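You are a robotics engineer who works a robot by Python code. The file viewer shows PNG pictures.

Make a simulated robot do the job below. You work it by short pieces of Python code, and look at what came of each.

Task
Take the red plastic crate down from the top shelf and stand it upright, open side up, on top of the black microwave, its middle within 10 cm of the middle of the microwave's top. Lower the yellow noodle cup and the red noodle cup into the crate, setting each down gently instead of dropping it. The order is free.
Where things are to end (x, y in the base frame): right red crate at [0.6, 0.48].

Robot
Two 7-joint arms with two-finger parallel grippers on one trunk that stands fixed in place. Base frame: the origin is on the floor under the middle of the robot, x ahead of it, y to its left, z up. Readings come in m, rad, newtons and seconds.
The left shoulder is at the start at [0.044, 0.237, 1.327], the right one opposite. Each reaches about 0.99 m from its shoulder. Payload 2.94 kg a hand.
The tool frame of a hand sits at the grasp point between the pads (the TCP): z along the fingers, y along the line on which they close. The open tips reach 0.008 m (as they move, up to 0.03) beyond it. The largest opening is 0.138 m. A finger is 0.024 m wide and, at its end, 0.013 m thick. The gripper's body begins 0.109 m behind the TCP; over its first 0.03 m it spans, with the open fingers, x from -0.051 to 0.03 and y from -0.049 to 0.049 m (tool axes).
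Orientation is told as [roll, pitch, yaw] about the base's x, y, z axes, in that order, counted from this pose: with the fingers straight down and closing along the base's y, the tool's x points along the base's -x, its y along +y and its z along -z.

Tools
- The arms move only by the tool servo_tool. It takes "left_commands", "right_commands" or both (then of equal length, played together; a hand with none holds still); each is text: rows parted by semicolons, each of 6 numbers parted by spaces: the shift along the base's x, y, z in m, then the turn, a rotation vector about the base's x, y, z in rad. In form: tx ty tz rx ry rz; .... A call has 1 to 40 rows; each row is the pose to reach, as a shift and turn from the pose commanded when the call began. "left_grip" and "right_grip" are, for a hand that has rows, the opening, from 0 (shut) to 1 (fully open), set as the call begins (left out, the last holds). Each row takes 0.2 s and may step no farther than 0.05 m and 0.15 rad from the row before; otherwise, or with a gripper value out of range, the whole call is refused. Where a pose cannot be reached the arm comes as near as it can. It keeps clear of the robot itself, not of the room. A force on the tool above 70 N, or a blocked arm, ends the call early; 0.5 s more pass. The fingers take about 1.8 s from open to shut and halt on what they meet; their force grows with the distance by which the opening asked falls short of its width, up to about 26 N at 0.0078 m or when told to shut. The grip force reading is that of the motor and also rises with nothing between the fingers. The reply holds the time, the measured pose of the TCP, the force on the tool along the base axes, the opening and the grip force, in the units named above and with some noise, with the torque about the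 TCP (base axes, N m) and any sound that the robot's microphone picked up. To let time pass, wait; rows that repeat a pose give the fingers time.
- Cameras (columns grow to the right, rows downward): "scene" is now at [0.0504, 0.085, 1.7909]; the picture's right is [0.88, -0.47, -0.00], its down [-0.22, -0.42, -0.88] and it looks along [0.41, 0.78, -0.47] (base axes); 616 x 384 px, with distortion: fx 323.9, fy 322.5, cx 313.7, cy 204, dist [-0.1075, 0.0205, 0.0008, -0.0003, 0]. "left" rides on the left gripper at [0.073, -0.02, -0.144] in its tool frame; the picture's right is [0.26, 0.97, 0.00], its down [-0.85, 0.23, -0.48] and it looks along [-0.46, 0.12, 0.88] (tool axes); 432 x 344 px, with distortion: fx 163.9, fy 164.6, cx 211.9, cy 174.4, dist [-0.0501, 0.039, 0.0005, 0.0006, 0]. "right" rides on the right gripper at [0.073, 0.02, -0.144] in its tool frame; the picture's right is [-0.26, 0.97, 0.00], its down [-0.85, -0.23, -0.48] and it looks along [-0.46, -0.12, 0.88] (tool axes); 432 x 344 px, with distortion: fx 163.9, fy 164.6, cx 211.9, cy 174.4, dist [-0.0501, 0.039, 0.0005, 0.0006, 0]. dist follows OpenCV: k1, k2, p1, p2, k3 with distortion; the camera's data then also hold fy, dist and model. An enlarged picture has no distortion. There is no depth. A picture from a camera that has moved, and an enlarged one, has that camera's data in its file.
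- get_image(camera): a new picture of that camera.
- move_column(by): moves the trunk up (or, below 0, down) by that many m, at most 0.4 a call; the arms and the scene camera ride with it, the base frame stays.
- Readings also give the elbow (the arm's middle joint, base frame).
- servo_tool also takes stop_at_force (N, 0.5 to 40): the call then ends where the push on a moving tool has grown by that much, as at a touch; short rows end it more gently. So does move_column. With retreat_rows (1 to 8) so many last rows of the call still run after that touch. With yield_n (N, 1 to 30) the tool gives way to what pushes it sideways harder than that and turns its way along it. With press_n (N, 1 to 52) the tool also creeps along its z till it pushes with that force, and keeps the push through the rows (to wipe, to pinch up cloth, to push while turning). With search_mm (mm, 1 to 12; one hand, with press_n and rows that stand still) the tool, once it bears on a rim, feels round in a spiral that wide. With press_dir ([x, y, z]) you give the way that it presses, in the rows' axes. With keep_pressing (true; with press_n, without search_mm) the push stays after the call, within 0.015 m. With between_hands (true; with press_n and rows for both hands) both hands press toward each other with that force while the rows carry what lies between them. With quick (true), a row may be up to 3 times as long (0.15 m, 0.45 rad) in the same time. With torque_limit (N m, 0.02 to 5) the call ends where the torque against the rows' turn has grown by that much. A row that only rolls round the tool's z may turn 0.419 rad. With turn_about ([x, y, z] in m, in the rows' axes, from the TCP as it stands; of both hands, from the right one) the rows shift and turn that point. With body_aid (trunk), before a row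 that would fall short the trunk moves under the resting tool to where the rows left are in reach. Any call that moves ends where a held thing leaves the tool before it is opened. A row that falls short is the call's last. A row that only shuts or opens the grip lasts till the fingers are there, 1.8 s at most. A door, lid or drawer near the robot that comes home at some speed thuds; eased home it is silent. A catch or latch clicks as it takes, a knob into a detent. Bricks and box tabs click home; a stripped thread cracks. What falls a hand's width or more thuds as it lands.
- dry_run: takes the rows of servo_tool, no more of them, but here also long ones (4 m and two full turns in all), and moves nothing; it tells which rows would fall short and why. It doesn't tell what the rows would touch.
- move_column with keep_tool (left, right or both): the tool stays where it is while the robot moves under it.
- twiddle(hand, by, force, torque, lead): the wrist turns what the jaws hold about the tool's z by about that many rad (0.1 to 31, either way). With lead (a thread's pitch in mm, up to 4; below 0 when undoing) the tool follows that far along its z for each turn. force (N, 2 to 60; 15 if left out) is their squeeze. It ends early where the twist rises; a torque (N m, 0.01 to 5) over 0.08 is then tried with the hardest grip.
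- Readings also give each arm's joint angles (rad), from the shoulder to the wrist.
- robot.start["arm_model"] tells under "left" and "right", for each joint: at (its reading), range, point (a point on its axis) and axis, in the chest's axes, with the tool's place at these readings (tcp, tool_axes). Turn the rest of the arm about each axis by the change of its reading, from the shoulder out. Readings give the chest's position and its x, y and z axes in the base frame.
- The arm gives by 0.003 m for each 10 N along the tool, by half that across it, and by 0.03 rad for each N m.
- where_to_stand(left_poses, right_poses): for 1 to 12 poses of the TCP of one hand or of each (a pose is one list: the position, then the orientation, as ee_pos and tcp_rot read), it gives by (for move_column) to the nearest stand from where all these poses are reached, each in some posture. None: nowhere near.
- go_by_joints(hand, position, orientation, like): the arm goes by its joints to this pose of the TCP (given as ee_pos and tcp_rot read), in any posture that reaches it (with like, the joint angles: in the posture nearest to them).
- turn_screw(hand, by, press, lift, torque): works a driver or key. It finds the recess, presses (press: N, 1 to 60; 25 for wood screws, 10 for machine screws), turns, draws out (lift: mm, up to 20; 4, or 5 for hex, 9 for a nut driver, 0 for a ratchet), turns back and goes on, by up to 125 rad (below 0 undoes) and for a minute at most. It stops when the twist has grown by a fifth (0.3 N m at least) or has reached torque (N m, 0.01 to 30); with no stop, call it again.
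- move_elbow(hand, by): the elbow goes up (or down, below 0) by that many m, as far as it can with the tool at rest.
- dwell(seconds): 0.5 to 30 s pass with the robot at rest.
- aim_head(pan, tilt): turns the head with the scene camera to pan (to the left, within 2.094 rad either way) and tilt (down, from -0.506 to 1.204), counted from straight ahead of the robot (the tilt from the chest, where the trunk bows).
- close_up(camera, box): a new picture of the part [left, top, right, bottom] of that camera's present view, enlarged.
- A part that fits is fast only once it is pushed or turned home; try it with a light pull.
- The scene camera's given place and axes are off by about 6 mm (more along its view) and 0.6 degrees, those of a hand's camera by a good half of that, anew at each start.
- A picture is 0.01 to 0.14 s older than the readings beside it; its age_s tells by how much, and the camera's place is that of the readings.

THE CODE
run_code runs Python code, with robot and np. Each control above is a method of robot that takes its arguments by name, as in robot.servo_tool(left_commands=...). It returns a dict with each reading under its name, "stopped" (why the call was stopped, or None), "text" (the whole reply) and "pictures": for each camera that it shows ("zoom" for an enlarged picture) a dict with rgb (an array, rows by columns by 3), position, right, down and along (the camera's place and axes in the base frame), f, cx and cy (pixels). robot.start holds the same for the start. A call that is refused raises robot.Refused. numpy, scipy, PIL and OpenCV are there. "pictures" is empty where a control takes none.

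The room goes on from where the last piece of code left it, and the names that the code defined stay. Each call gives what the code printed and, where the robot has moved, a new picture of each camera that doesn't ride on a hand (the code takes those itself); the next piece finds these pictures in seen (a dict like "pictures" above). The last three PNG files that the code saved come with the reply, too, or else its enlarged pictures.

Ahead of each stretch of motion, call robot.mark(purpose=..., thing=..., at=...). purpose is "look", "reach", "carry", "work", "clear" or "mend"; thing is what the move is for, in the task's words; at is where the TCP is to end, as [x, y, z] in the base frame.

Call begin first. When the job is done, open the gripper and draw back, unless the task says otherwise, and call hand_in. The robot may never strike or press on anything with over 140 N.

Request:
begin()

```text
The code runs in /workdir/runs/start0.
time: 0.0
left_ee_pos: [0.5535, 0.2485, 1.551]
left_tcp_rot: [0.0, -0.001, 0.001]
left_force: [-0.5, 0.3, -1.5]
left_torque: [0.03, 0.01, 0.0]
left_gripper_width: 0.1379
left_finger_force: 0.1
left_joint angles: [2.595, 0.798, -2.145, 0.843, 2.548, -2.011, 0.44]
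left_elbow: [0.2448, 0.303, 1.6384]
right_ee_pos: [0.5579, -0.1162, 1.4683]
right_tcp_rot: [0.0, -0.001, -0.001]
right_force: [0.9, -0.2, 0.8]
right_torque: [0.02, 0.05, -0.03]
right_gripper_width: 0.138
right_finger_force: 0.0
right_joint angles: [2.244, 0.796, -1.578, 0.857, -1.009, 2.011, -2.545]
right_elbow: [0.3228, -0.3179, 1.5624]
trunk travel left (down, up): [-0.46, 0.274]
chest position: [0.0112, -0.0002, 1.2888]
chest axes: [[0.9995, 0.0, -0.0315], [0.0, 1.0, 0.0], [0.0315, 0.0, 0.9995]]
head pan, tilt: [1.08, 0.492]
at 0 s; pictures: scene
```

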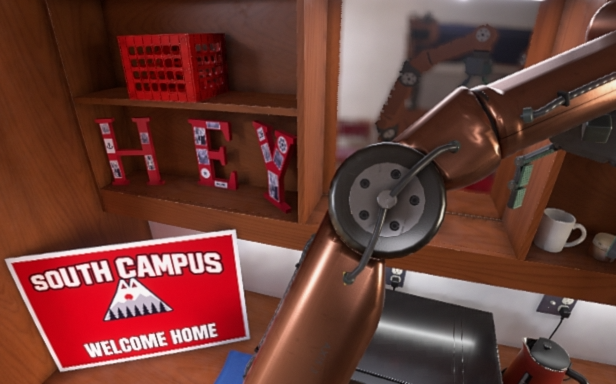

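```python
import json
from PIL import Image
s=robot.start
for k,v in s.items():
    if k not in('pictures',): print(k, v)
def save(p,name,scale=1):
    im=Image.fromarray(p['rgb'])
    if scale!=1: im=im.resize((int(im.width*scale),int(im.height*scale)),Image.LANCZOS)
    im.save(name)
for c in ['scene','left','right']:
    r=robot.get_image(camera=c)
    p=r['pictures'][c]
    print(c,{k:v for k,v in p.items() if k!='rgb'})
    save(p,c+'.png',2)
```

```text
stopped None
text time: 0.0
left_ee_pos: [0.5535, 0.2485, 1.551]
left_tcp_rot: [0.0, -0.001, 0.001]
left_force: [-0.5, 0.3, -1.5]
left_torque: [0.03, 0.01, 0.0]
left_gripper_width: 0.1379
left_finger_force: 0.1
left_joint angles: [2.595, 0.798, -2.145, 0.843, 2.548, -2.011, 0.44]
left_elbow: [0.2448, 0.303, 1.6384]
right_ee_pos: [0.5579, -0.1162, 1.4683]
right_tcp_rot: [0.0, -0.001, -0.001]
right_force: [0.9, -0.2, 0.8]
right_torque: [0.02, 0.05, -0.03]
right_gripper_width: 0.138
right_finger_force: 0.0
right_joint angles: [2.244, 0.796, -1.578, 0.857, -1.009, 2.011, -2.545]
right_elbow: [0.3228, -0.3179, 1.5624]
trunk travel left (down, up): [-0.46, 0.274]
chest position: [0.0112, -0.0002, 1.2888]
chest axes: [[0.9995, 0.0, -0.0315], [0.0, 1.0, 0.0], [0.0315, 0.0, 0.9995]]
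head pan, tilt: [1.08, 0.492]
time 0.0
left_ee_pos [0.5535, 0.2485, 1.551]
left_tcp_rot [0.0, -0.001, 0.001]
left_force [-0.5, 0.3, -1.5]
left_torque [0.03, 0.01, 0.0]
left_gripper_width 0.1379
left_finger_force 0.1
left_joint angles [2.595, 0.798, -2.145, 0.843, 2.548, -2.011, 0.44]
left_elbow [0.2448, 0.303, 1.6384]
right_ee_pos [0.5579, -0.1162, 1.4683]
right_tcp_rot [0.0, -0.001, -0.001]
right_force [0.9, -0.2, 0.8]
right_torque [0.02, 0.05, -0.03]
right_gripper_width 0.138
right_finger_force 0.0
right_joint angles [2.244, 0.796, -1.578, 0.857, -1.009, 2.011, -2.545]
right_elbow [0.3228, -0.3179, 1.5624]
trunk travel left (down, up) [-0.46, 0.274]
chest position [0.0112, -0.0002, 1.2888]
chest axes [[0.9995, 0.0, -0.0315], [0.0, 1.0, 0.0], [0.0315, 0.0, 0.9995]]
head pan, tilt [1.08, 0.492]
arm_model {'left': {'at': [2.596, 0.79796, -2.14431, 0.84282, 2.54853, -2.0101, 0.43982], 'range': [[-1.15192, 2.96706], [-0.40143, 2.56563], [-2.56563, 2.56563], [0.03491, 2.51327], [-2.86234, 2.86234], [-2.00713, 2.00713], [-3.00197, 3.00197]], 'point': [[0.0196, 0.1749, 0.0001], [0.0309, 0.2369, 0.0389], [0.0821, 0.2632, 0.1353], [0.2228, 0.3017, 0.3553], [0.3084, 0.28, 0.4291], [0.5253, 0.249, 0.5363], [0.5272, 0.249, 0.4813]], 'axis': [[0.0001, -0.9553, -0.2956], [-0.855, -0.1534, 0.4955], [-0.4556, -0.2343, -0.8588], [0.5838, 0.6497, -0.487], [-0.8048, 0.3841, -0.4525], [-0.4243, -0.9054, -0.0137], [-0.0333, 0.0004, 0.9994]], 'slides': [False, False, False, False, False, False, False], 'tcp': [0.5339, 0.2489, 0.2794], 'tool_axes': [[-0.9994, -0.0013, -0.0333], [-0.0013, 1.0, -0.0005], [0.0333, -0.0004, -0.9994]]}, 'right': {'at': [2.2438, 0.79657, -1.57813, 0.85713, -1.00915, 2.00992, -2.54539], 'range': [[-1.15192, 2.96706], [-0.40143, 2.56563], [-2.56563, 2.56563], [0.03491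, 2.51327], [-2.86234, 2.86234], [-2.00713, 2.00713], [-3.00197, 3.00197]], 'point': [[0.0196, -0.175, 0.0001], [0.0367, -0.2384, 0.034], [0.1139, -0.2714, 0.1087], [0.3059, -0.3189, 0.2834], [0.3959, -0.2889, 0.3486], [0.5318, -0.1153, 0.453], [0.5335, -0.1152, 0.398]], 'axis': [[-0.0001, -0.9554, 0.2955], [0.6235, -0.2311, -0.7469], [0.6873, -0.2932, 0.6645], [-0.6208, 0.2378, 0.747], [0.735, 0.5082, 0.449], [-0.5616, 0.8273, -0.0171], [0.0316, 0.0008, -0.9995]], 'slides': [False, False, False, False, False, False, False], 'tcp': [0.5399, -0.1151, 0.1961], 'tool_axes': [[-0.9995, -0.0003, -0.0316], [-0.0004, 1.0, 0.0008], [0.0316, 0.0008, -0.9995]]}}
scene {'position': array([0.0504, 0.085 , 1.7909]), 'right': array([ 8.824e-01, -4.705e-01, -3.000e-04]), 'down': array([-0.2228, -0.4173, -0.8811]), 'along': array([ 0.4144,  0.7775, -0.473 ]), 'f': 323.9, 'cx': 313.7, 'cy': 204.0, 'fy': 322.5, 'dist': array([-0.1075,  0.0205,  0.0008, -0.0003,  0.    ]), 'model': 'radial', 'age_s': 0.034}
left {'position': array([0.4825, 0.2296, 1.6947]), 'right': array([-2.627e-01,  9.649e-01, -1.000e-04]), 'down': array([0.8482, 0.2309, 0.4767]), 'along': array([ 0.46  ,  0.1251, -0.8791]), 'f': 163.9, 'cx': 211.9, 'cy': 174.4, 'fy': 164.6, 'dist': array([-0.0501,  0.039 ,  0.0005,  0.0006,  0.    ]), 'model': 'radial', 'age_s': 0.047}
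right {'position': array([ 0.4858, -0.0946,  1.6129]), 'right': array([ 2.612e-01,  9.653e-01, -7.000e-04]), 'down': array([ 0.8502, -0.2297,  0.4736]), 'along': array([ 0.4571, -0.1243, -0.8807]), 'f': 163.9, 'cx': 211.9, 'cy': 174.4, 'fy': 164.6, 'dist': array([-0.0501,  0.039 ,  0.0005,  0.0006,  0.    ]), 'model': 'radial', 'age_s': 0.022}
at 0 s; pictures: scene.png, left.png, right.png
```

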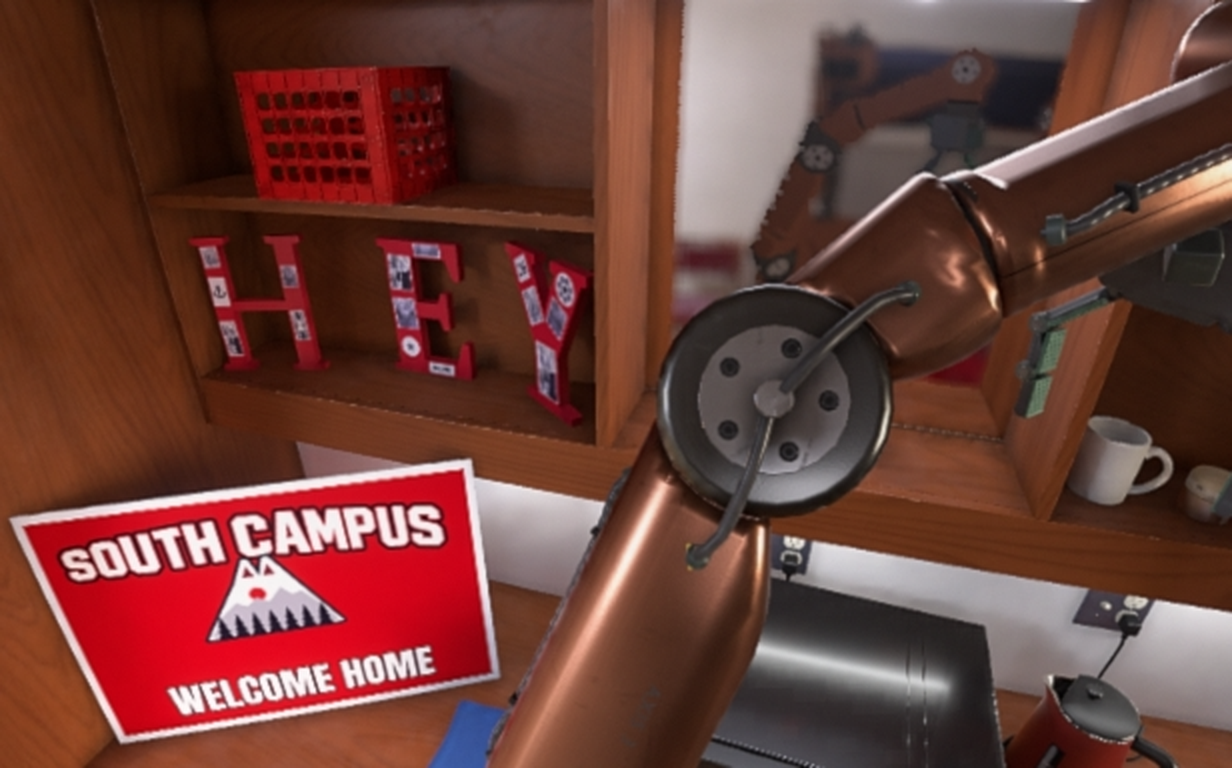

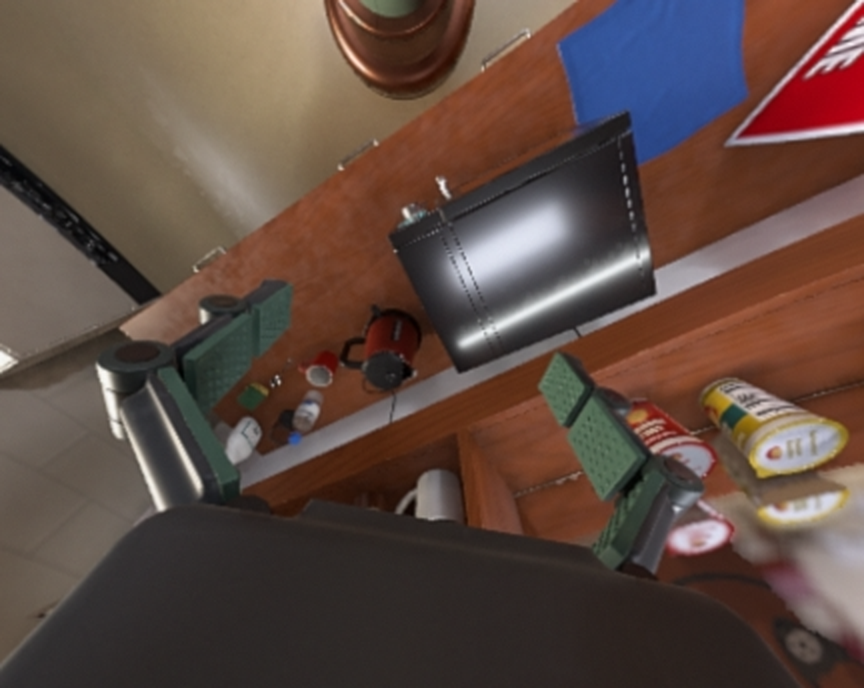

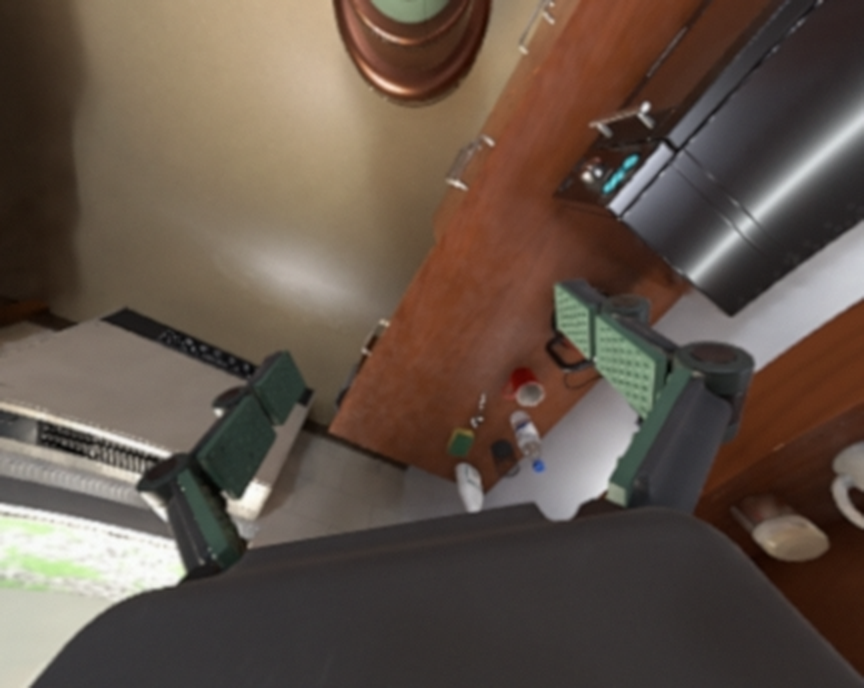

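```python
pics={}
pics['s0']=robot.get_image(camera='scene')['pictures']['scene']
pics['l0']=robot.get_image(camera='left')['pictures']['left']
pics['r0']=robot.get_image(camera='right')['pictures']['right']
pics['s0z']=robot.close_up(camera='scene',box=[90,10,260,120])['pictures']['zoom']
robot.mark(purpose='look',thing='red plastic crate',at=[0.5535,0.2485,1.551])
r=robot.aim_head(pan=0.25,tilt=0.25)
print(r['text'])
p=robot.get_image(camera='scene')['pictures']['scene'];pics['s1']=p
save(p,'scene.png',2)
```

```text
time: 1.6
left_ee_pos: [0.5535, 0.2485, 1.551]
left_tcp_rot: [0.0, -0.001, 0.001]
left_force: [0.3, -0.7, 0.3]
left_torque: [0.02, -0.01, 0.01]
left_gripper_width: 0.1379
left_finger_force: 0.1
left_joint angles: [2.595, 0.798, -2.145, 0.843, 2.548, -2.011, 0.44]
left_elbow: [0.2448, 0.303, 1.6384]
right_ee_pos: [0.5579, -0.1162, 1.4683]
right_tcp_rot: [0.0, -0.001, -0.001]
right_force: [0.1, -0.1, 0.3]
right_torque: [0.03, 0.0, 0.0]
right_gripper_width: 0.138
right_finger_force: 0.1
right_joint angles: [2.244, 0.796, -1.578, 0.857, -1.009, 2.011, -2.545]
right_elbow: [0.3228, -0.3179, 1.5624]
trunk travel left (down, up): [-0.46, 0.274]
chest position: [0.0113, -0.0002, 1.2888]
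chest axes: [[0.9995, 0.0, -0.0315], [0.0, 1.0, 0.0], [0.0315, 0.0, 0.9995]]
head pan, tilt: [0.251, 0.25]
at 2 s; pictures: scene, scene.png
```

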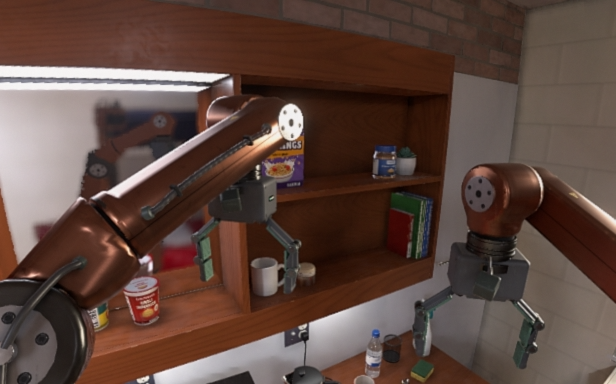

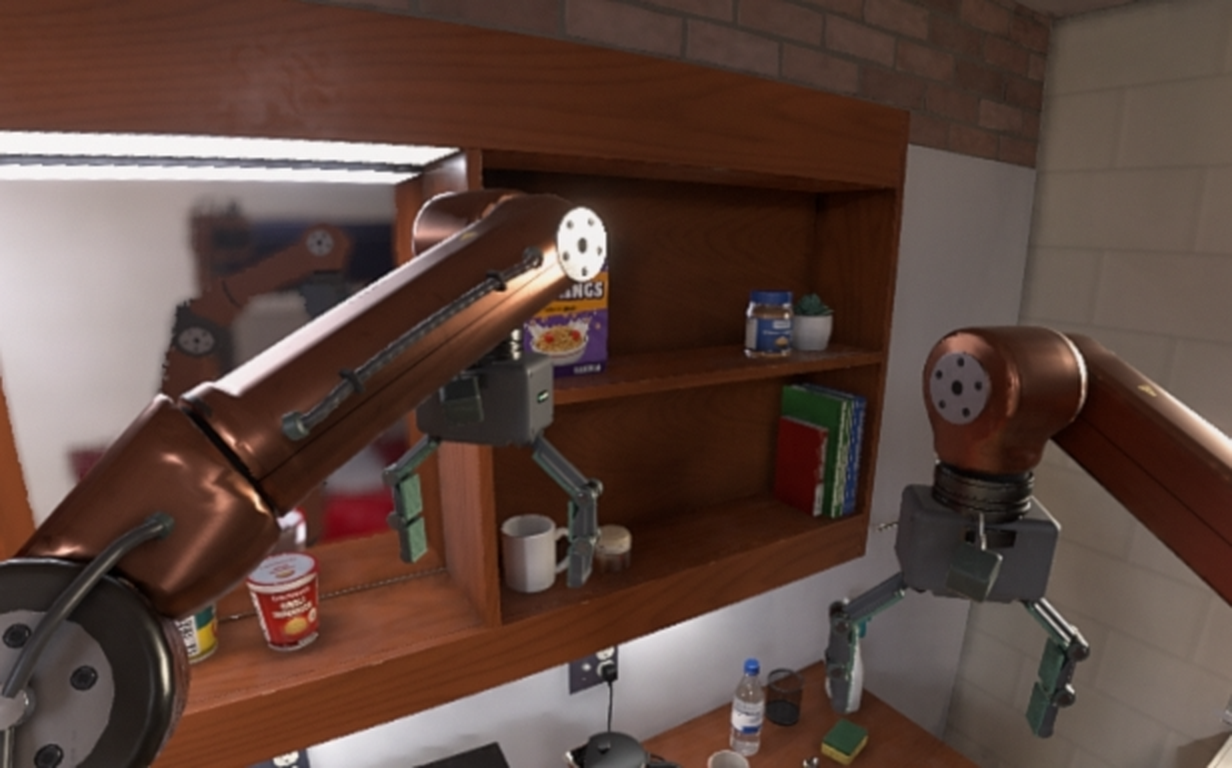

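```python
import cv2
from scipy.spatial.transform import Rotation as Rot
np.set_printoptions(precision=4,suppress=True)
def K_of(p):
    return np.array([[p['f'],0,p['cx']],[0,p.get('fy',p['f']),p['cy']],[0,0,1.]])
def D_of(p):
    d=p.get('dist',None)
    return np.zeros(5) if d is None else np.array(d,float)
def ray(p,u,v):
    xy=cv2.undistortPointsIter(np.array([[[u,v]]],float),K_of(p),D_of(p),None,None,(cv2.TERM_CRITERIA_COUNT|cv2.TERM_CRITERIA_EPS,100,1e-9))[0,0]
    d=np.array(p['right'])*xy[0]+np.array(p['down'])*xy[1]+np.array(p['along'])
    return np.array(p['position'],float),d/np.linalg.norm(d)
def proj(p,X):
    X=np.atleast_2d(np.array(X,float))-np.array(p['position'])
    C=np.stack([X@np.array(p['right']),X@np.array(p['down']),X@np.array(p['along'])],1)
    uv,_=cv2.projectPoints(C,np.zeros(3),np.zeros(3),K_of(p),D_of(p))
    return uv[:,0]
def tri(obs):
    A=np.zeros((3,3));b=np.zeros(3);rs=[]
    for p,u,v in obs:
        o,d=ray(p,u,v);M=np.eye(3)-np.outer(d,d);A+=M;b+=M@o;rs.append((o,M))
    X=np.linalg.solve(A,b)
    return X,[round(float(np.linalg.norm(M@(X-o))),4) for o,M in rs]
def onz(p,u,v,z):
    o,d=ray(p,u,v);return o+d*(z-o[2])/d[2]
def crop(p,box,name,scale=6,pts=None):
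    im=Image.fromarray(p['rgb']).crop(box);im=im.resize((im.width*scale,im.height*scale),Image.BICUBIC)
    im.save(name)
h=lambda u,v:((u+.5)/2-.5,(v+.5)/2-.5)
S0,S1,L0,R0=pics['s0'],pics['s1'],pics['l0'],pics['r0']
print('mw back right',tri([(S0,*h(985,627)),(L0,*h(459,372)),(R0,*h(731,315)),(S1,*h(497,742))]))
print('mw front right',tri([(L0,*h(389,235)),(R0,*h(607,207))]))
print('divider bottom right',tri([(S0,*h(1048,520)),(L0,*h(468,431)),(S1,*h(499,624))]))
print({k:v for k,v in pics['s0z'].items() if k!='rgb'},pics['s0z']['rgb'].shape)
save(pics['s0z'],'a.png',1.5)
z=robot.close_up(camera='left',box=[290,160,432,290])['pictures']['zoom'];pics['l0z']=z;save(z,'b.png',1.5)
z=robot.close_up(camera='scene',box=[70,240,200,350])['pictures']['zoom'];pics['s1z']=z;save(z,'c.png',1.5)
print(pics['l0z']['rgb'].shape,z['rgb'].shape)
```

```text
mw back right (array([0.8767, 0.4321, 1.0229]), [0.003, 0.0095, 0.0086, 0.0149])
mw front right (array([0.6094, 0.1905, 1.0186]), [0.0027, 0.0027])
divider bottom right (array([0.8094, 0.3868, 1.3039]), [0.0075, 0.0028, 0.0053])
{'position': array([0.0504, 0.085 , 1.7909]), 'right': array([ 0.8824, -0.4705, -0.0003]), 'down': array([-0.2228, -0.4173, -0.8811]), 'along': array([ 0.4144,  0.7775, -0.473 ]), 'f': 968.8, 'cx': 755.9, 'cy': 640.0, 'age_s': 0.034} (385, 616, 3)
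(343, 432, 3) (385, 616, 3)
at 2 s; pictures: a.png, b.png, c.png
```

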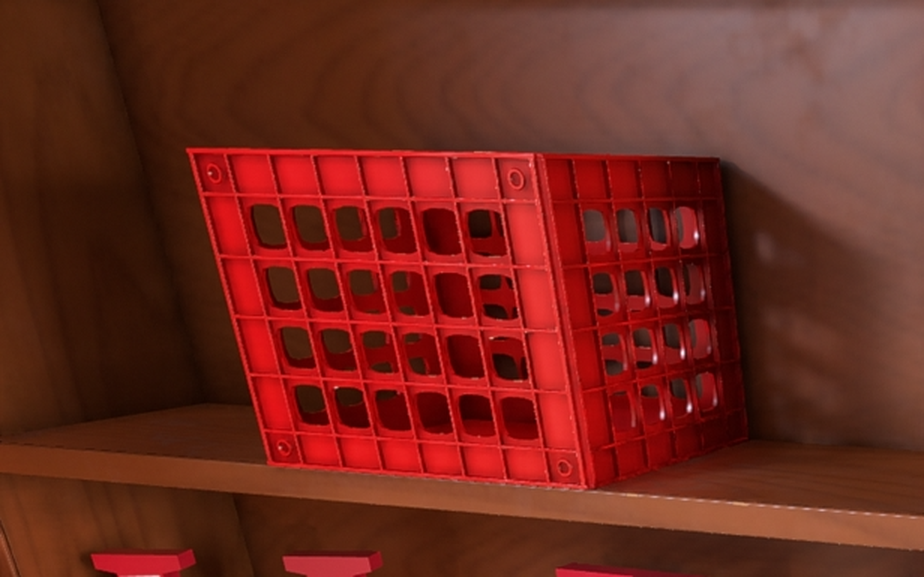

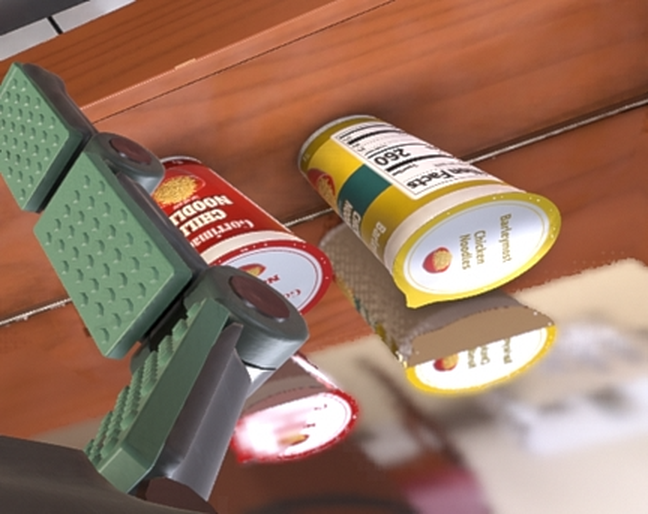

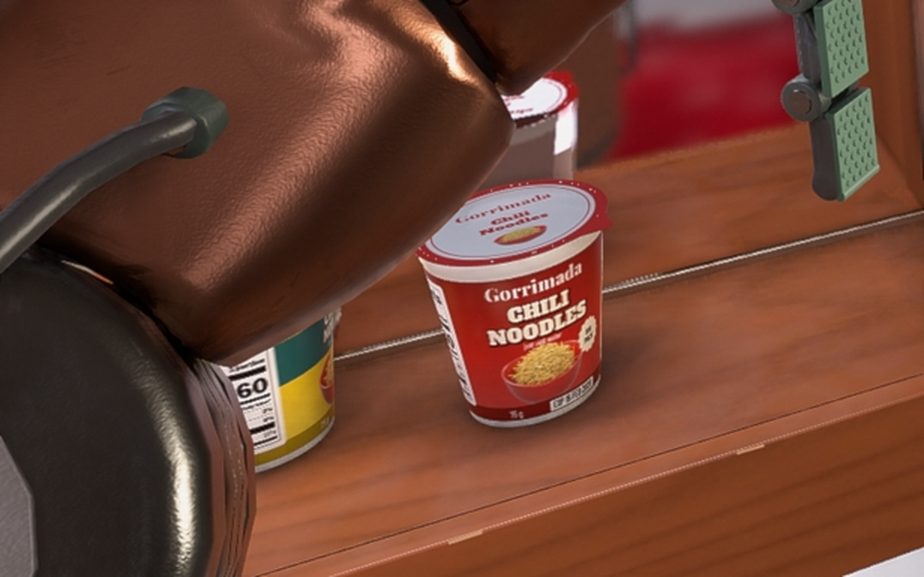

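```python
print({k:v for k,v in S1.items() if k!='rgb'})
zs=1.304
for p,pts in [(S0,[(200,378),(598,446),(1048,520),(1231,548)]),(S1,[(190,712),(499,624),(866,516)]),(L0,[(468,431),(700,333),(863,262)])]:
    for q in pts: print(q,onz(p,*h(*q),zs))
zm=1.02
print('mw')
for q in [(389,235),(628,111),(656,293),(459,372)]: print(onz(L0,*h(*q),zm))
Z=pics['s1z'];LZ=pics['l0z']
g=lambda u,v:((u+.5)/1.5-.5,(v+.5)/1.5-.5)
print('shelf edge',onz(Z,*g(250,577),zs),onz(Z,*g(923,385),zs),'back',onz(Z,*g(340,358),zs),onz(Z,*g(923,213),zs))
print('shelf edge',onz(LZ,*g(90,107),zs),onz(LZ,*g(323,0),zs),'back',onz(LZ,*g(0,325),zs),onz(LZ,*g(647,100),zs))
```

```text
{'position': array([0.1011, 0.0246, 1.8147]), 'right': array([ 0.2481, -0.9687,  0.    ]), 'down': array([-0.2398, -0.0614, -0.9689]), 'along': array([ 0.9386,  0.2404, -0.2476]), 'f': 323.9, 'cx': 313.7, 'cy': 204.0, 'fy': 322.5, 'dist': array([-0.1075,  0.0205,  0.0008, -0.0003,  0.    ]), 'model': 'radial', 'age_s': 0.051}
(200, 378) [-0.1606  1.3619  1.304 ]
(598, 446) [0.3854 0.8048 1.304 ]
(1048, 520) [0.8009 0.3782 1.304 ]
(1231, 548) [0.9552 0.2235 1.304 ]
(190, 712) [0.5423 0.6573 1.304 ]
(499, 624) [0.8163 0.3926 1.304 ]
(866, 516) [ 1.3297 -0.1396  1.304 ]
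(468, 431) [0.8093 0.3897 1.304 ]
(700, 333) [0.5659 0.6347 1.304 ]
(863, 262) [0.444  0.7424 1.304 ]
mw
[0.6064 0.1907 1.02  ]
[0.3027 0.5384 1.02  ]
[0.5695 0.7745 1.02  ]
[0.8737 0.4235 1.02  ]
shelf edge [0.554  0.6696 1.304 ] [0.764  0.4445 1.304 ] back [0.7044 0.7807 1.304 ] [0.9389 0.5446 1.304 ]
shelf edge [0.6621 0.5321 1.304 ] [0.5463 0.6381 1.304 ] back [0.8912 0.5714 1.304 ] [0.5517 0.9149 1.304 ]
at 2 s; pictures: none, as the robot has not moved
```

```python
ang=np.radians(45)
W=np.array([np.cos(ang),np.sin(ang),0]);U=np.array([np.sin(ang),-np.cos(ang),0]);ZZ=np.array([0,0,1.])
F=np.stack([U,W,ZZ],1)
toF=lambda X:np.array(X)@F
frF=lambda X:F@np.array(X,float)
def onw(p,u,v,w):
    o,d=ray(p,u,v);return toF(o+d*(w-o@W)/(d@W))
def onu(p,u,v,uu):
    o,d=ray(p,u,v);return toF(o+d*(uu-o@U)/(d@U))
for q in [(150,197),(592,217),(592,232),(200,378),(598,446),(614,446),(208,421),(600,500),(596,0)]:
    print(q,onw(S0,*h(*q),0.845))
for q in [(482,151),(900,187),(908,111),(555,391),(880,353),(499,624),(866,516),(863,553),(0,130),(460,148)]:
    print('S1',q,onw(S1,*h(*q),0.85))
Z0=pics['s0z']
for w in (0.85,0.87):
  print('w',w)
  for q in [(187,149),(538,153),(587,489),(269,465),(0,444),(923,516)]:
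    print(q,onw(Z0,*g(*q),w))
for z in (1.59,1.60):
  for q in [(269,465),(587,489),(748,440),(205,404),(923,448),(0,444),(923,516)]:
    print(z,q,toF(onz(Z0,*g(*q),z)))
print(toF([0.044,0.237,1.327]),toF([0.044,-0.237,1.327]),toF(S0['position']),toF([0.6,0.48,1.02]),toF([0.5535,0.2485,1.551]))
```

```text
(150, 197) [-1.0569  0.845   1.6339]
(592, 217) [-0.2982  0.845   1.6285]
(592, 232) [-0.2986  0.845   1.61  ]
(200, 378) [-1.0703  0.845   1.3069]
(598, 446) [-0.2978  0.845   1.3018]
(614, 446) [-0.2735  0.845   1.3061]
(208, 421) [-1.0879  0.845   1.2134]
(600, 500) [-0.2969  0.845   1.2057]
(596, 0) [-0.2883  0.845   1.8649]
S1 (482, 151) [0.3084 0.85   1.9236]
S1 (900, 187) [1.0632 0.85   1.9216]
S1 (908, 111) [1.0718 0.85   2.0522]
S1 (555, 391) [0.3937 0.85   1.6269]
S1 (880, 353) [1.0435 0.85   1.6244]
S1 (499, 624) [0.298  0.85   1.3072]
S1 (866, 516) [1.0501 0.85   1.2983]
S1 (863, 553) [1.0538 0.85   1.2164]
S1 (0, 130) [-0.1413  0.85    1.9292]
S1 (460, 148) [0.2824 0.85   1.9256]
w 0.85
(187, 149) [-0.8215  0.85    1.8068]
(538, 153) [-0.5859  0.85    1.8037]
(587, 489) [-0.5915  0.85    1.6305]
(269, 465) [-0.824   0.85    1.6329]
(0, 444) [-1.0468  0.85    1.6357]
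(923, 516) [-0.3762  0.85    1.6273]
w 0.87
(187, 149) [-0.8426  0.87    1.8072]
(538, 153) [-0.6008  0.87    1.8041]
(587, 489) [-0.6065  0.87    1.6262]
(269, 465) [-0.8452  0.87    1.6287]
(0, 444) [-1.0739  0.87    1.6316]
(923, 516) [-0.3855  0.87    1.623 ]
1.59 (269, 465) [-1.0411  1.0548  1.59  ]
1.59 (587, 489) [-0.7345  1.0403  1.59  ]
1.59 (748, 440) [-0.7391  1.2789  1.59  ]
1.59 (205, 404) [-1.3896  1.3257  1.59  ]
1.59 (923, 448) [-0.5741  1.2836  1.59  ]
1.59 (0, 444) [-1.3477  1.072   1.59  ]
1.59 (923, 516) [-0.4564  1.0222  1.59  ]
1.6 (269, 465) [-0.9905  1.007   1.6   ]
1.6 (587, 489) [-0.6992  0.9933  1.6   ]
1.6 (748, 440) [-0.7035  1.22    1.6   ]
1.6 (205, 404) [-1.3216  1.2645  1.6   ]
1.6 (923, 448) [-0.5467  1.2245  1.6   ]
1.6 (0, 444) [-1.2818  1.0234  1.6   ]
1.6 (923, 516) [-0.4349  0.976   1.6   ]
[-0.1365  0.1987  1.327 ] [ 0.1987 -0.1365  1.327 ] [-0.0245  0.0957  1.7909] [0.0849 0.7637 1.02  ] [0.2157 0.5671 1.551 ]
at 2 s; pictures: none, as the robot has not moved
```

```python
z=robot.close_up(camera='scene',box=[170,80,330,310])['pictures']['zoom'];pics['gl']=z;save(z,'a.png',2)
z=robot.close_up(camera='scene',box=[400,150,560,380])['pictures']['zoom'];pics['gr']=z;save(z,'b.png',2)
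pics['l0mw']=robot.close_up(camera='left',box=[175,45,345,195])['pictures']['zoom'];save(pics['l0mw'],'c.png',2)
R0m=np.diag([-1.,1,-1])
def rpy2R(rpy): return Rot.from_euler('xyz',rpy).as_matrix()@R0m
def R2rpy(R): return Rot.from_matrix(R@R0m.T).as_euler('xyz')
def Rtool(az,tilt,camup=True):
    # az: heading in base frame, tilt: below horizontal
    d=np.array([np.cos(az),np.sin(az),0]);z=d*np.cos(tilt)-ZZ*np.sin(tilt)
    x=d*np.sin(tilt)+ZZ*np.cos(tilt)
    if not camup:x=-x
    return np.stack([x,np.cross(z,x),z],1)
print(onw(S1,*h(1052,20),1.07))
for cu in (True,False):
  for t in (20,25,30,35,40,45):
    R=Rtool(ang,np.radians(t),cu);P=frF([-0.59,0.90,1.795])
    r=robot.where_to_stand(left_poses=[list(map(float,P))+list(map(float,R2rpy(R)))])
    print(cu,t,r['text'])
```

```text
[1.9743 1.07   2.4441]
True 20 by: None
True 25 by: None
True 30 by: None
True 35 by: None
True 40 by: None
True 45 by: None
False 20 by: None
False 25 by: None
False 30 by: None
False 35 by: None
False 40 by: None
False 45 by: None
at 2 s; pictures: scene, a.png, b.png, c.png
```

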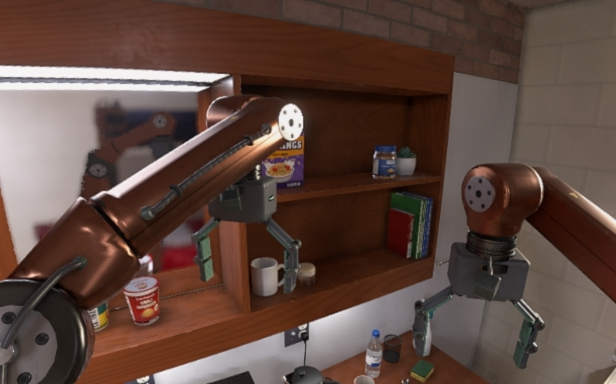

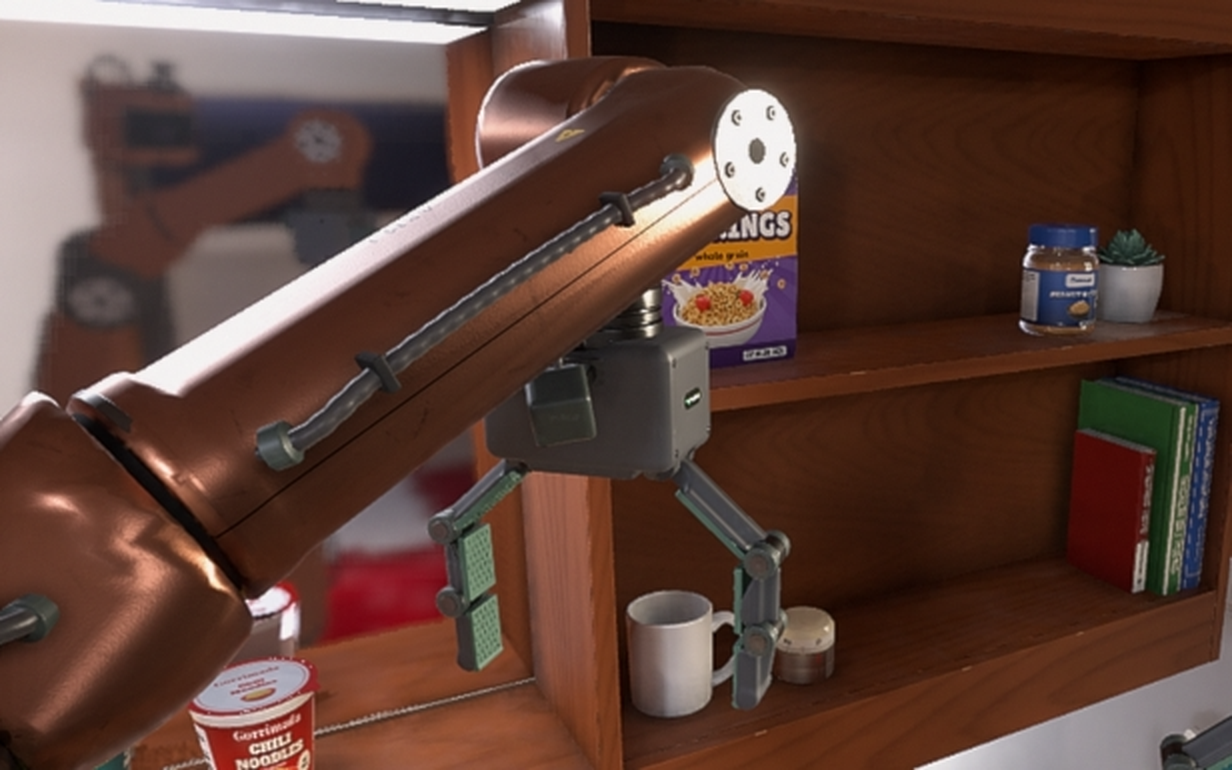

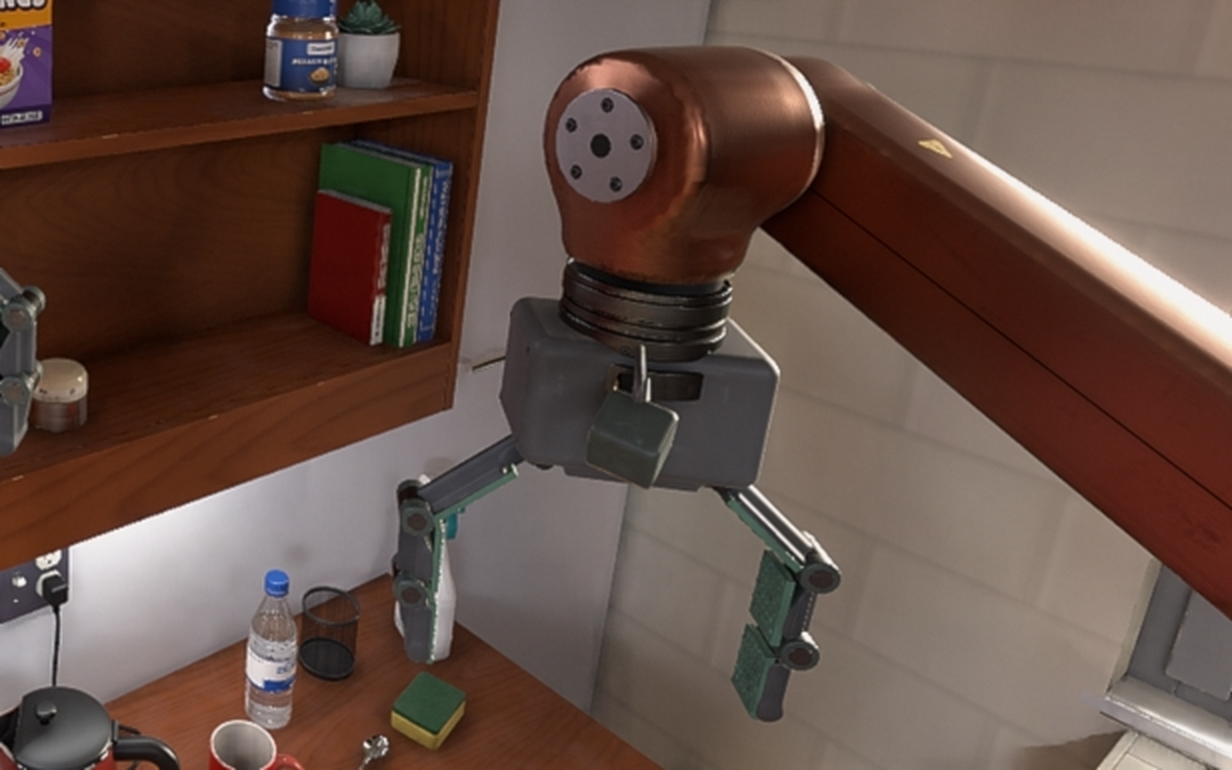

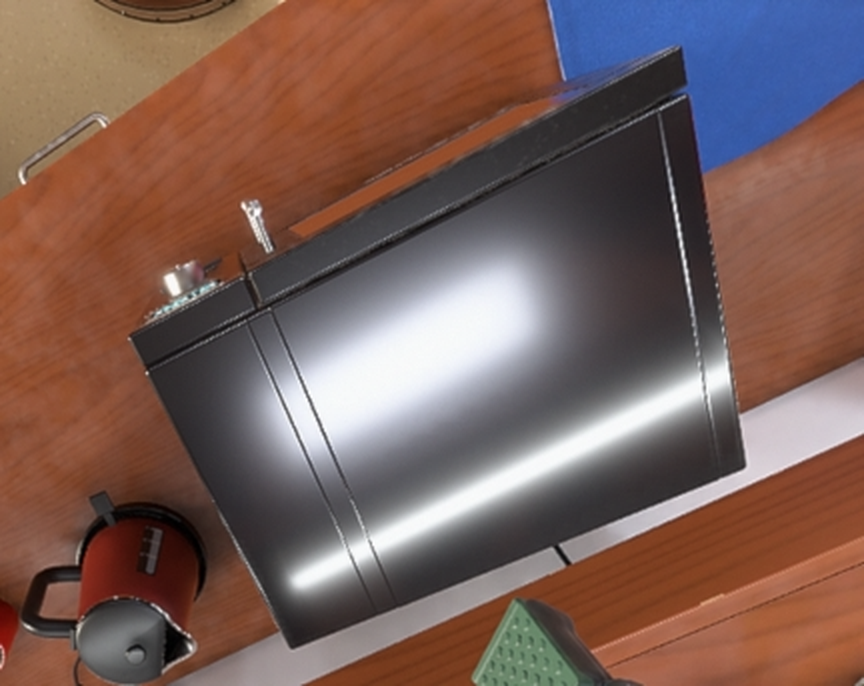

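```python
from scipy.optimize import least_squares
AM=robot.start['arm_model']
def fk(q,side='left'):
    m=AM[side];R=np.eye(3);t=np.zeros(3);pts=[];axs=[]
    for i in range(7):
        p=np.array(m['point'][i]);a=np.array(m['axis'][i]);a=a/np.linalg.norm(a)
        pts.append(R@p+t);axs.append(R@a)
        Ri=Rot.from_rotvec(a*(q[i]-m['at'][i])).as_matrix()
        t=R@(p-Ri@p)+t;R=R@Ri
    return R@np.array(m['tcp'])+t,R@np.array(m['tool_axes']).T,np.array(pts),np.array(axs)
s=robot.start
Cp=np.array(s['chest position']);CR=np.array(s['chest axes']).T
P,R,pts,axs=fk(s['left_joint angles']);print(Cp+CR@P,CR@R,Cp+pts@CR.T)
P,R,pts,axs=fk(np.zeros(7));print(P,R,pts,axs)
def pose(P,R): return list(map(float,P))+list(map(float,R2rpy(R)))
import time
t0=time.time()
for azd in (45,60,75,90):
  for t in (0,15,30,45):
    out=[]
    for w in (0.78,0.82,0.85,0.88,0.91,0.94):
        R=Rtool(np.radians(azd),np.radians(t),True);P=frF([-0.59,w,1.795])
        r=robot.where_to_stand(left_poses=[pose(P,R)]);out.append(r['by'])
    print(azd,t,out,round(time.time()-t0,1))
```

```text
[0.5537 0.2493 1.5507] [[-0.9999 -0.0025 -0.    ]
 [-0.0025  1.      0.0008]
 [ 0.      0.0008 -1.    ]] [[0.0308 0.1747 1.2883]
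 [0.0433 0.2367 1.3267]
 [0.0976 0.263  1.4214]
 [0.2454 0.3016 1.6367]
 [0.3334 0.2799 1.7076]
 [0.5537 0.2491 1.8077]
 [0.5537 0.2491 1.7527]]
[ 0.0199  0.3146 -0.9769] [[-1.     -0.0001  0.0005]
 [-0.0001  1.      0.0003]
 [-0.0005  0.0003 -1.    ]] [[ 0.0196  0.1749  0.0001]
 [ 0.0197  0.2489  0.0001]
 [ 0.0196  0.2489 -0.1122]
 [ 0.0514  0.2489 -0.3742]
 [ 0.0197  0.249  -0.4849]
 [ 0.0198  0.3145 -0.7198]
 [ 0.0199  0.3145 -0.7749]] [[ 0.0001 -0.9553 -0.2956]
 [ 1.      0.      0.0003]
 [-0.0004 -0.0001  1.    ]
 [ 0.0001 -1.     -0.0001]
 [-0.0005 -0.0001  1.    ]
 [ 0.0001 -1.     -0.0002]
 [-0.0005 -0.0003  1.    ]]
code7:24: UserWarning: Gimbal lock detected. Setting third angle to zero since it is not possible to uniquely determine all angles.
  r=robot.where_to_stand(left_poses=[pose(P,R)]);out.append(r['by'])
45 0 [0.2, 0.2, 0.2, 0.2, 0.2, None] 0.6
45 15 [0.2, 0.2, 0.2, None, None, None] 1.3
45 30 [None, None, None, None, None, None] 1.9
45 45 [None, None, None, None, None, None] 2.6
60 0 [0.2, 0.2, 0.2, 0.2, 0.2, 0.2] 3.2
60 15 [0.2, 0.2, 0.2, 0.2, 0.2, None] 3.8
60 30 [0.2, 0.2, None, None, None, None] 4.5
60 45 [None, None, None, None, None, None] 5.1
75 0 [0.2, 0.2, 0.2, 0.2, 0.2, 0.2] 5.8
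75 15 [0.2, 0.2, 0.2, 0.2, 0.2, None] 6.4
75 30 [0.2, 0.2, 0.2, None, None, None] 7.0
75 45 [None, None, None, None, None, None] 7.7
90 0 [0.2, 0.2, 0.2, 0.2, 0.2, 0.2] 8.3
90 15 [0.2, 0.2, 0.2, 0.2, 0.2, None] 8.9
90 30 [0.2, 0.2, None, None, None, None] 9.6
90 45 [None, None, None, None, None, None] 10.2
at 2 s; pictures: scene
```

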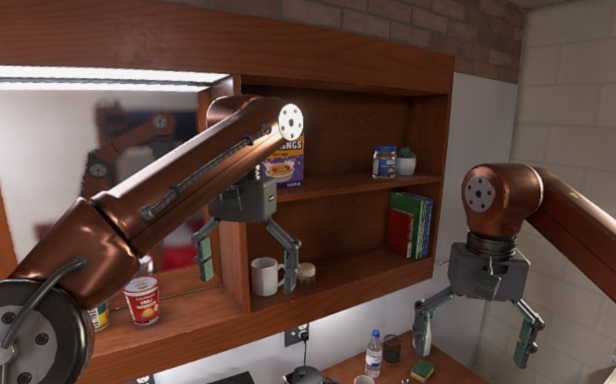

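```python
import warnings;warnings.filterwarnings('ignore')
robot.mark(purpose='reach',thing='red plastic crate',at=[0.5535,0.2485,1.825])
r=robot.move_column(by=0.274);print(r['text'])
pics['s2']=robot.get_image(camera='scene')['pictures']['scene']
pics['s2z']=robot.close_up(camera='scene',box=[60,280,230,384])['pictures']['zoom']
pics['l2']=robot.get_image(camera='left')['pictures']['left']
pics['r2']=robot.get_image(camera='right')['pictures']['right']
r=robot.aim_head(pan=1.4,tilt=0.35);print(r['head pan, tilt'])
pics['s3']=robot.get_image(camera='scene')['pictures']['scene']
uv=proj(pics['s3'],frF([-0.707,0.95,1.74]))[0];print(uv)
pics['s3z']=robot.close_up(camera='scene',box=[int(uv[0]-80),int(uv[1]-50),int(uv[0]+80),int(uv[1]+50)])['pictures']['zoom']
save(pics['s2'],'a.png',2);save(pics['l2'],'b.png',2);save(pics['s3z'],'c.png',2)
```

```text
time: 5.5
left_ee_pos: [0.5547, 0.2486, 1.8246]
left_tcp_rot: [0.0, 0.0, 0.001]
left_force: [0.4, -0.1, -0.4]
left_torque: [-0.01, 0.0, 0.01]
left_gripper_width: 0.1379
left_finger_force: 0.0
left_joint angles: [2.555, 0.707, -2.285, 0.724, 2.648, -2.012, 0.344]
left_elbow: [0.2443, 0.2762, 1.9099]
right_ee_pos: [0.5582, -0.115, 1.7411]
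right_tcp_rot: [0.001, 0.001, -0.001]
right_force: [-0.5, 0.7, 0.4]
right_torque: [0.01, -0.01, -0.02]
right_gripper_width: 0.138
right_finger_force: 0.2
right_joint angles: [2.211, 0.759, -1.604, 0.796, -1.004, 2.009, -2.588]
right_elbow: [0.3195, -0.3076, 1.8352]
trunk travel left (down, up): [-0.734, 0.0]
chest position: [0.0003, -0.0007, 1.5626]
chest axes: [[1.0, 0.0, 0.0004], [0.0, 1.0, 0.0001], [-0.0004, -0.0001, 1.0]]
head pan, tilt: [0.251, 0.25]
[1.4, 0.351]
[310.8758 187.775 ]
at 7 s; pictures: scene, a.png, b.png, c.png
```

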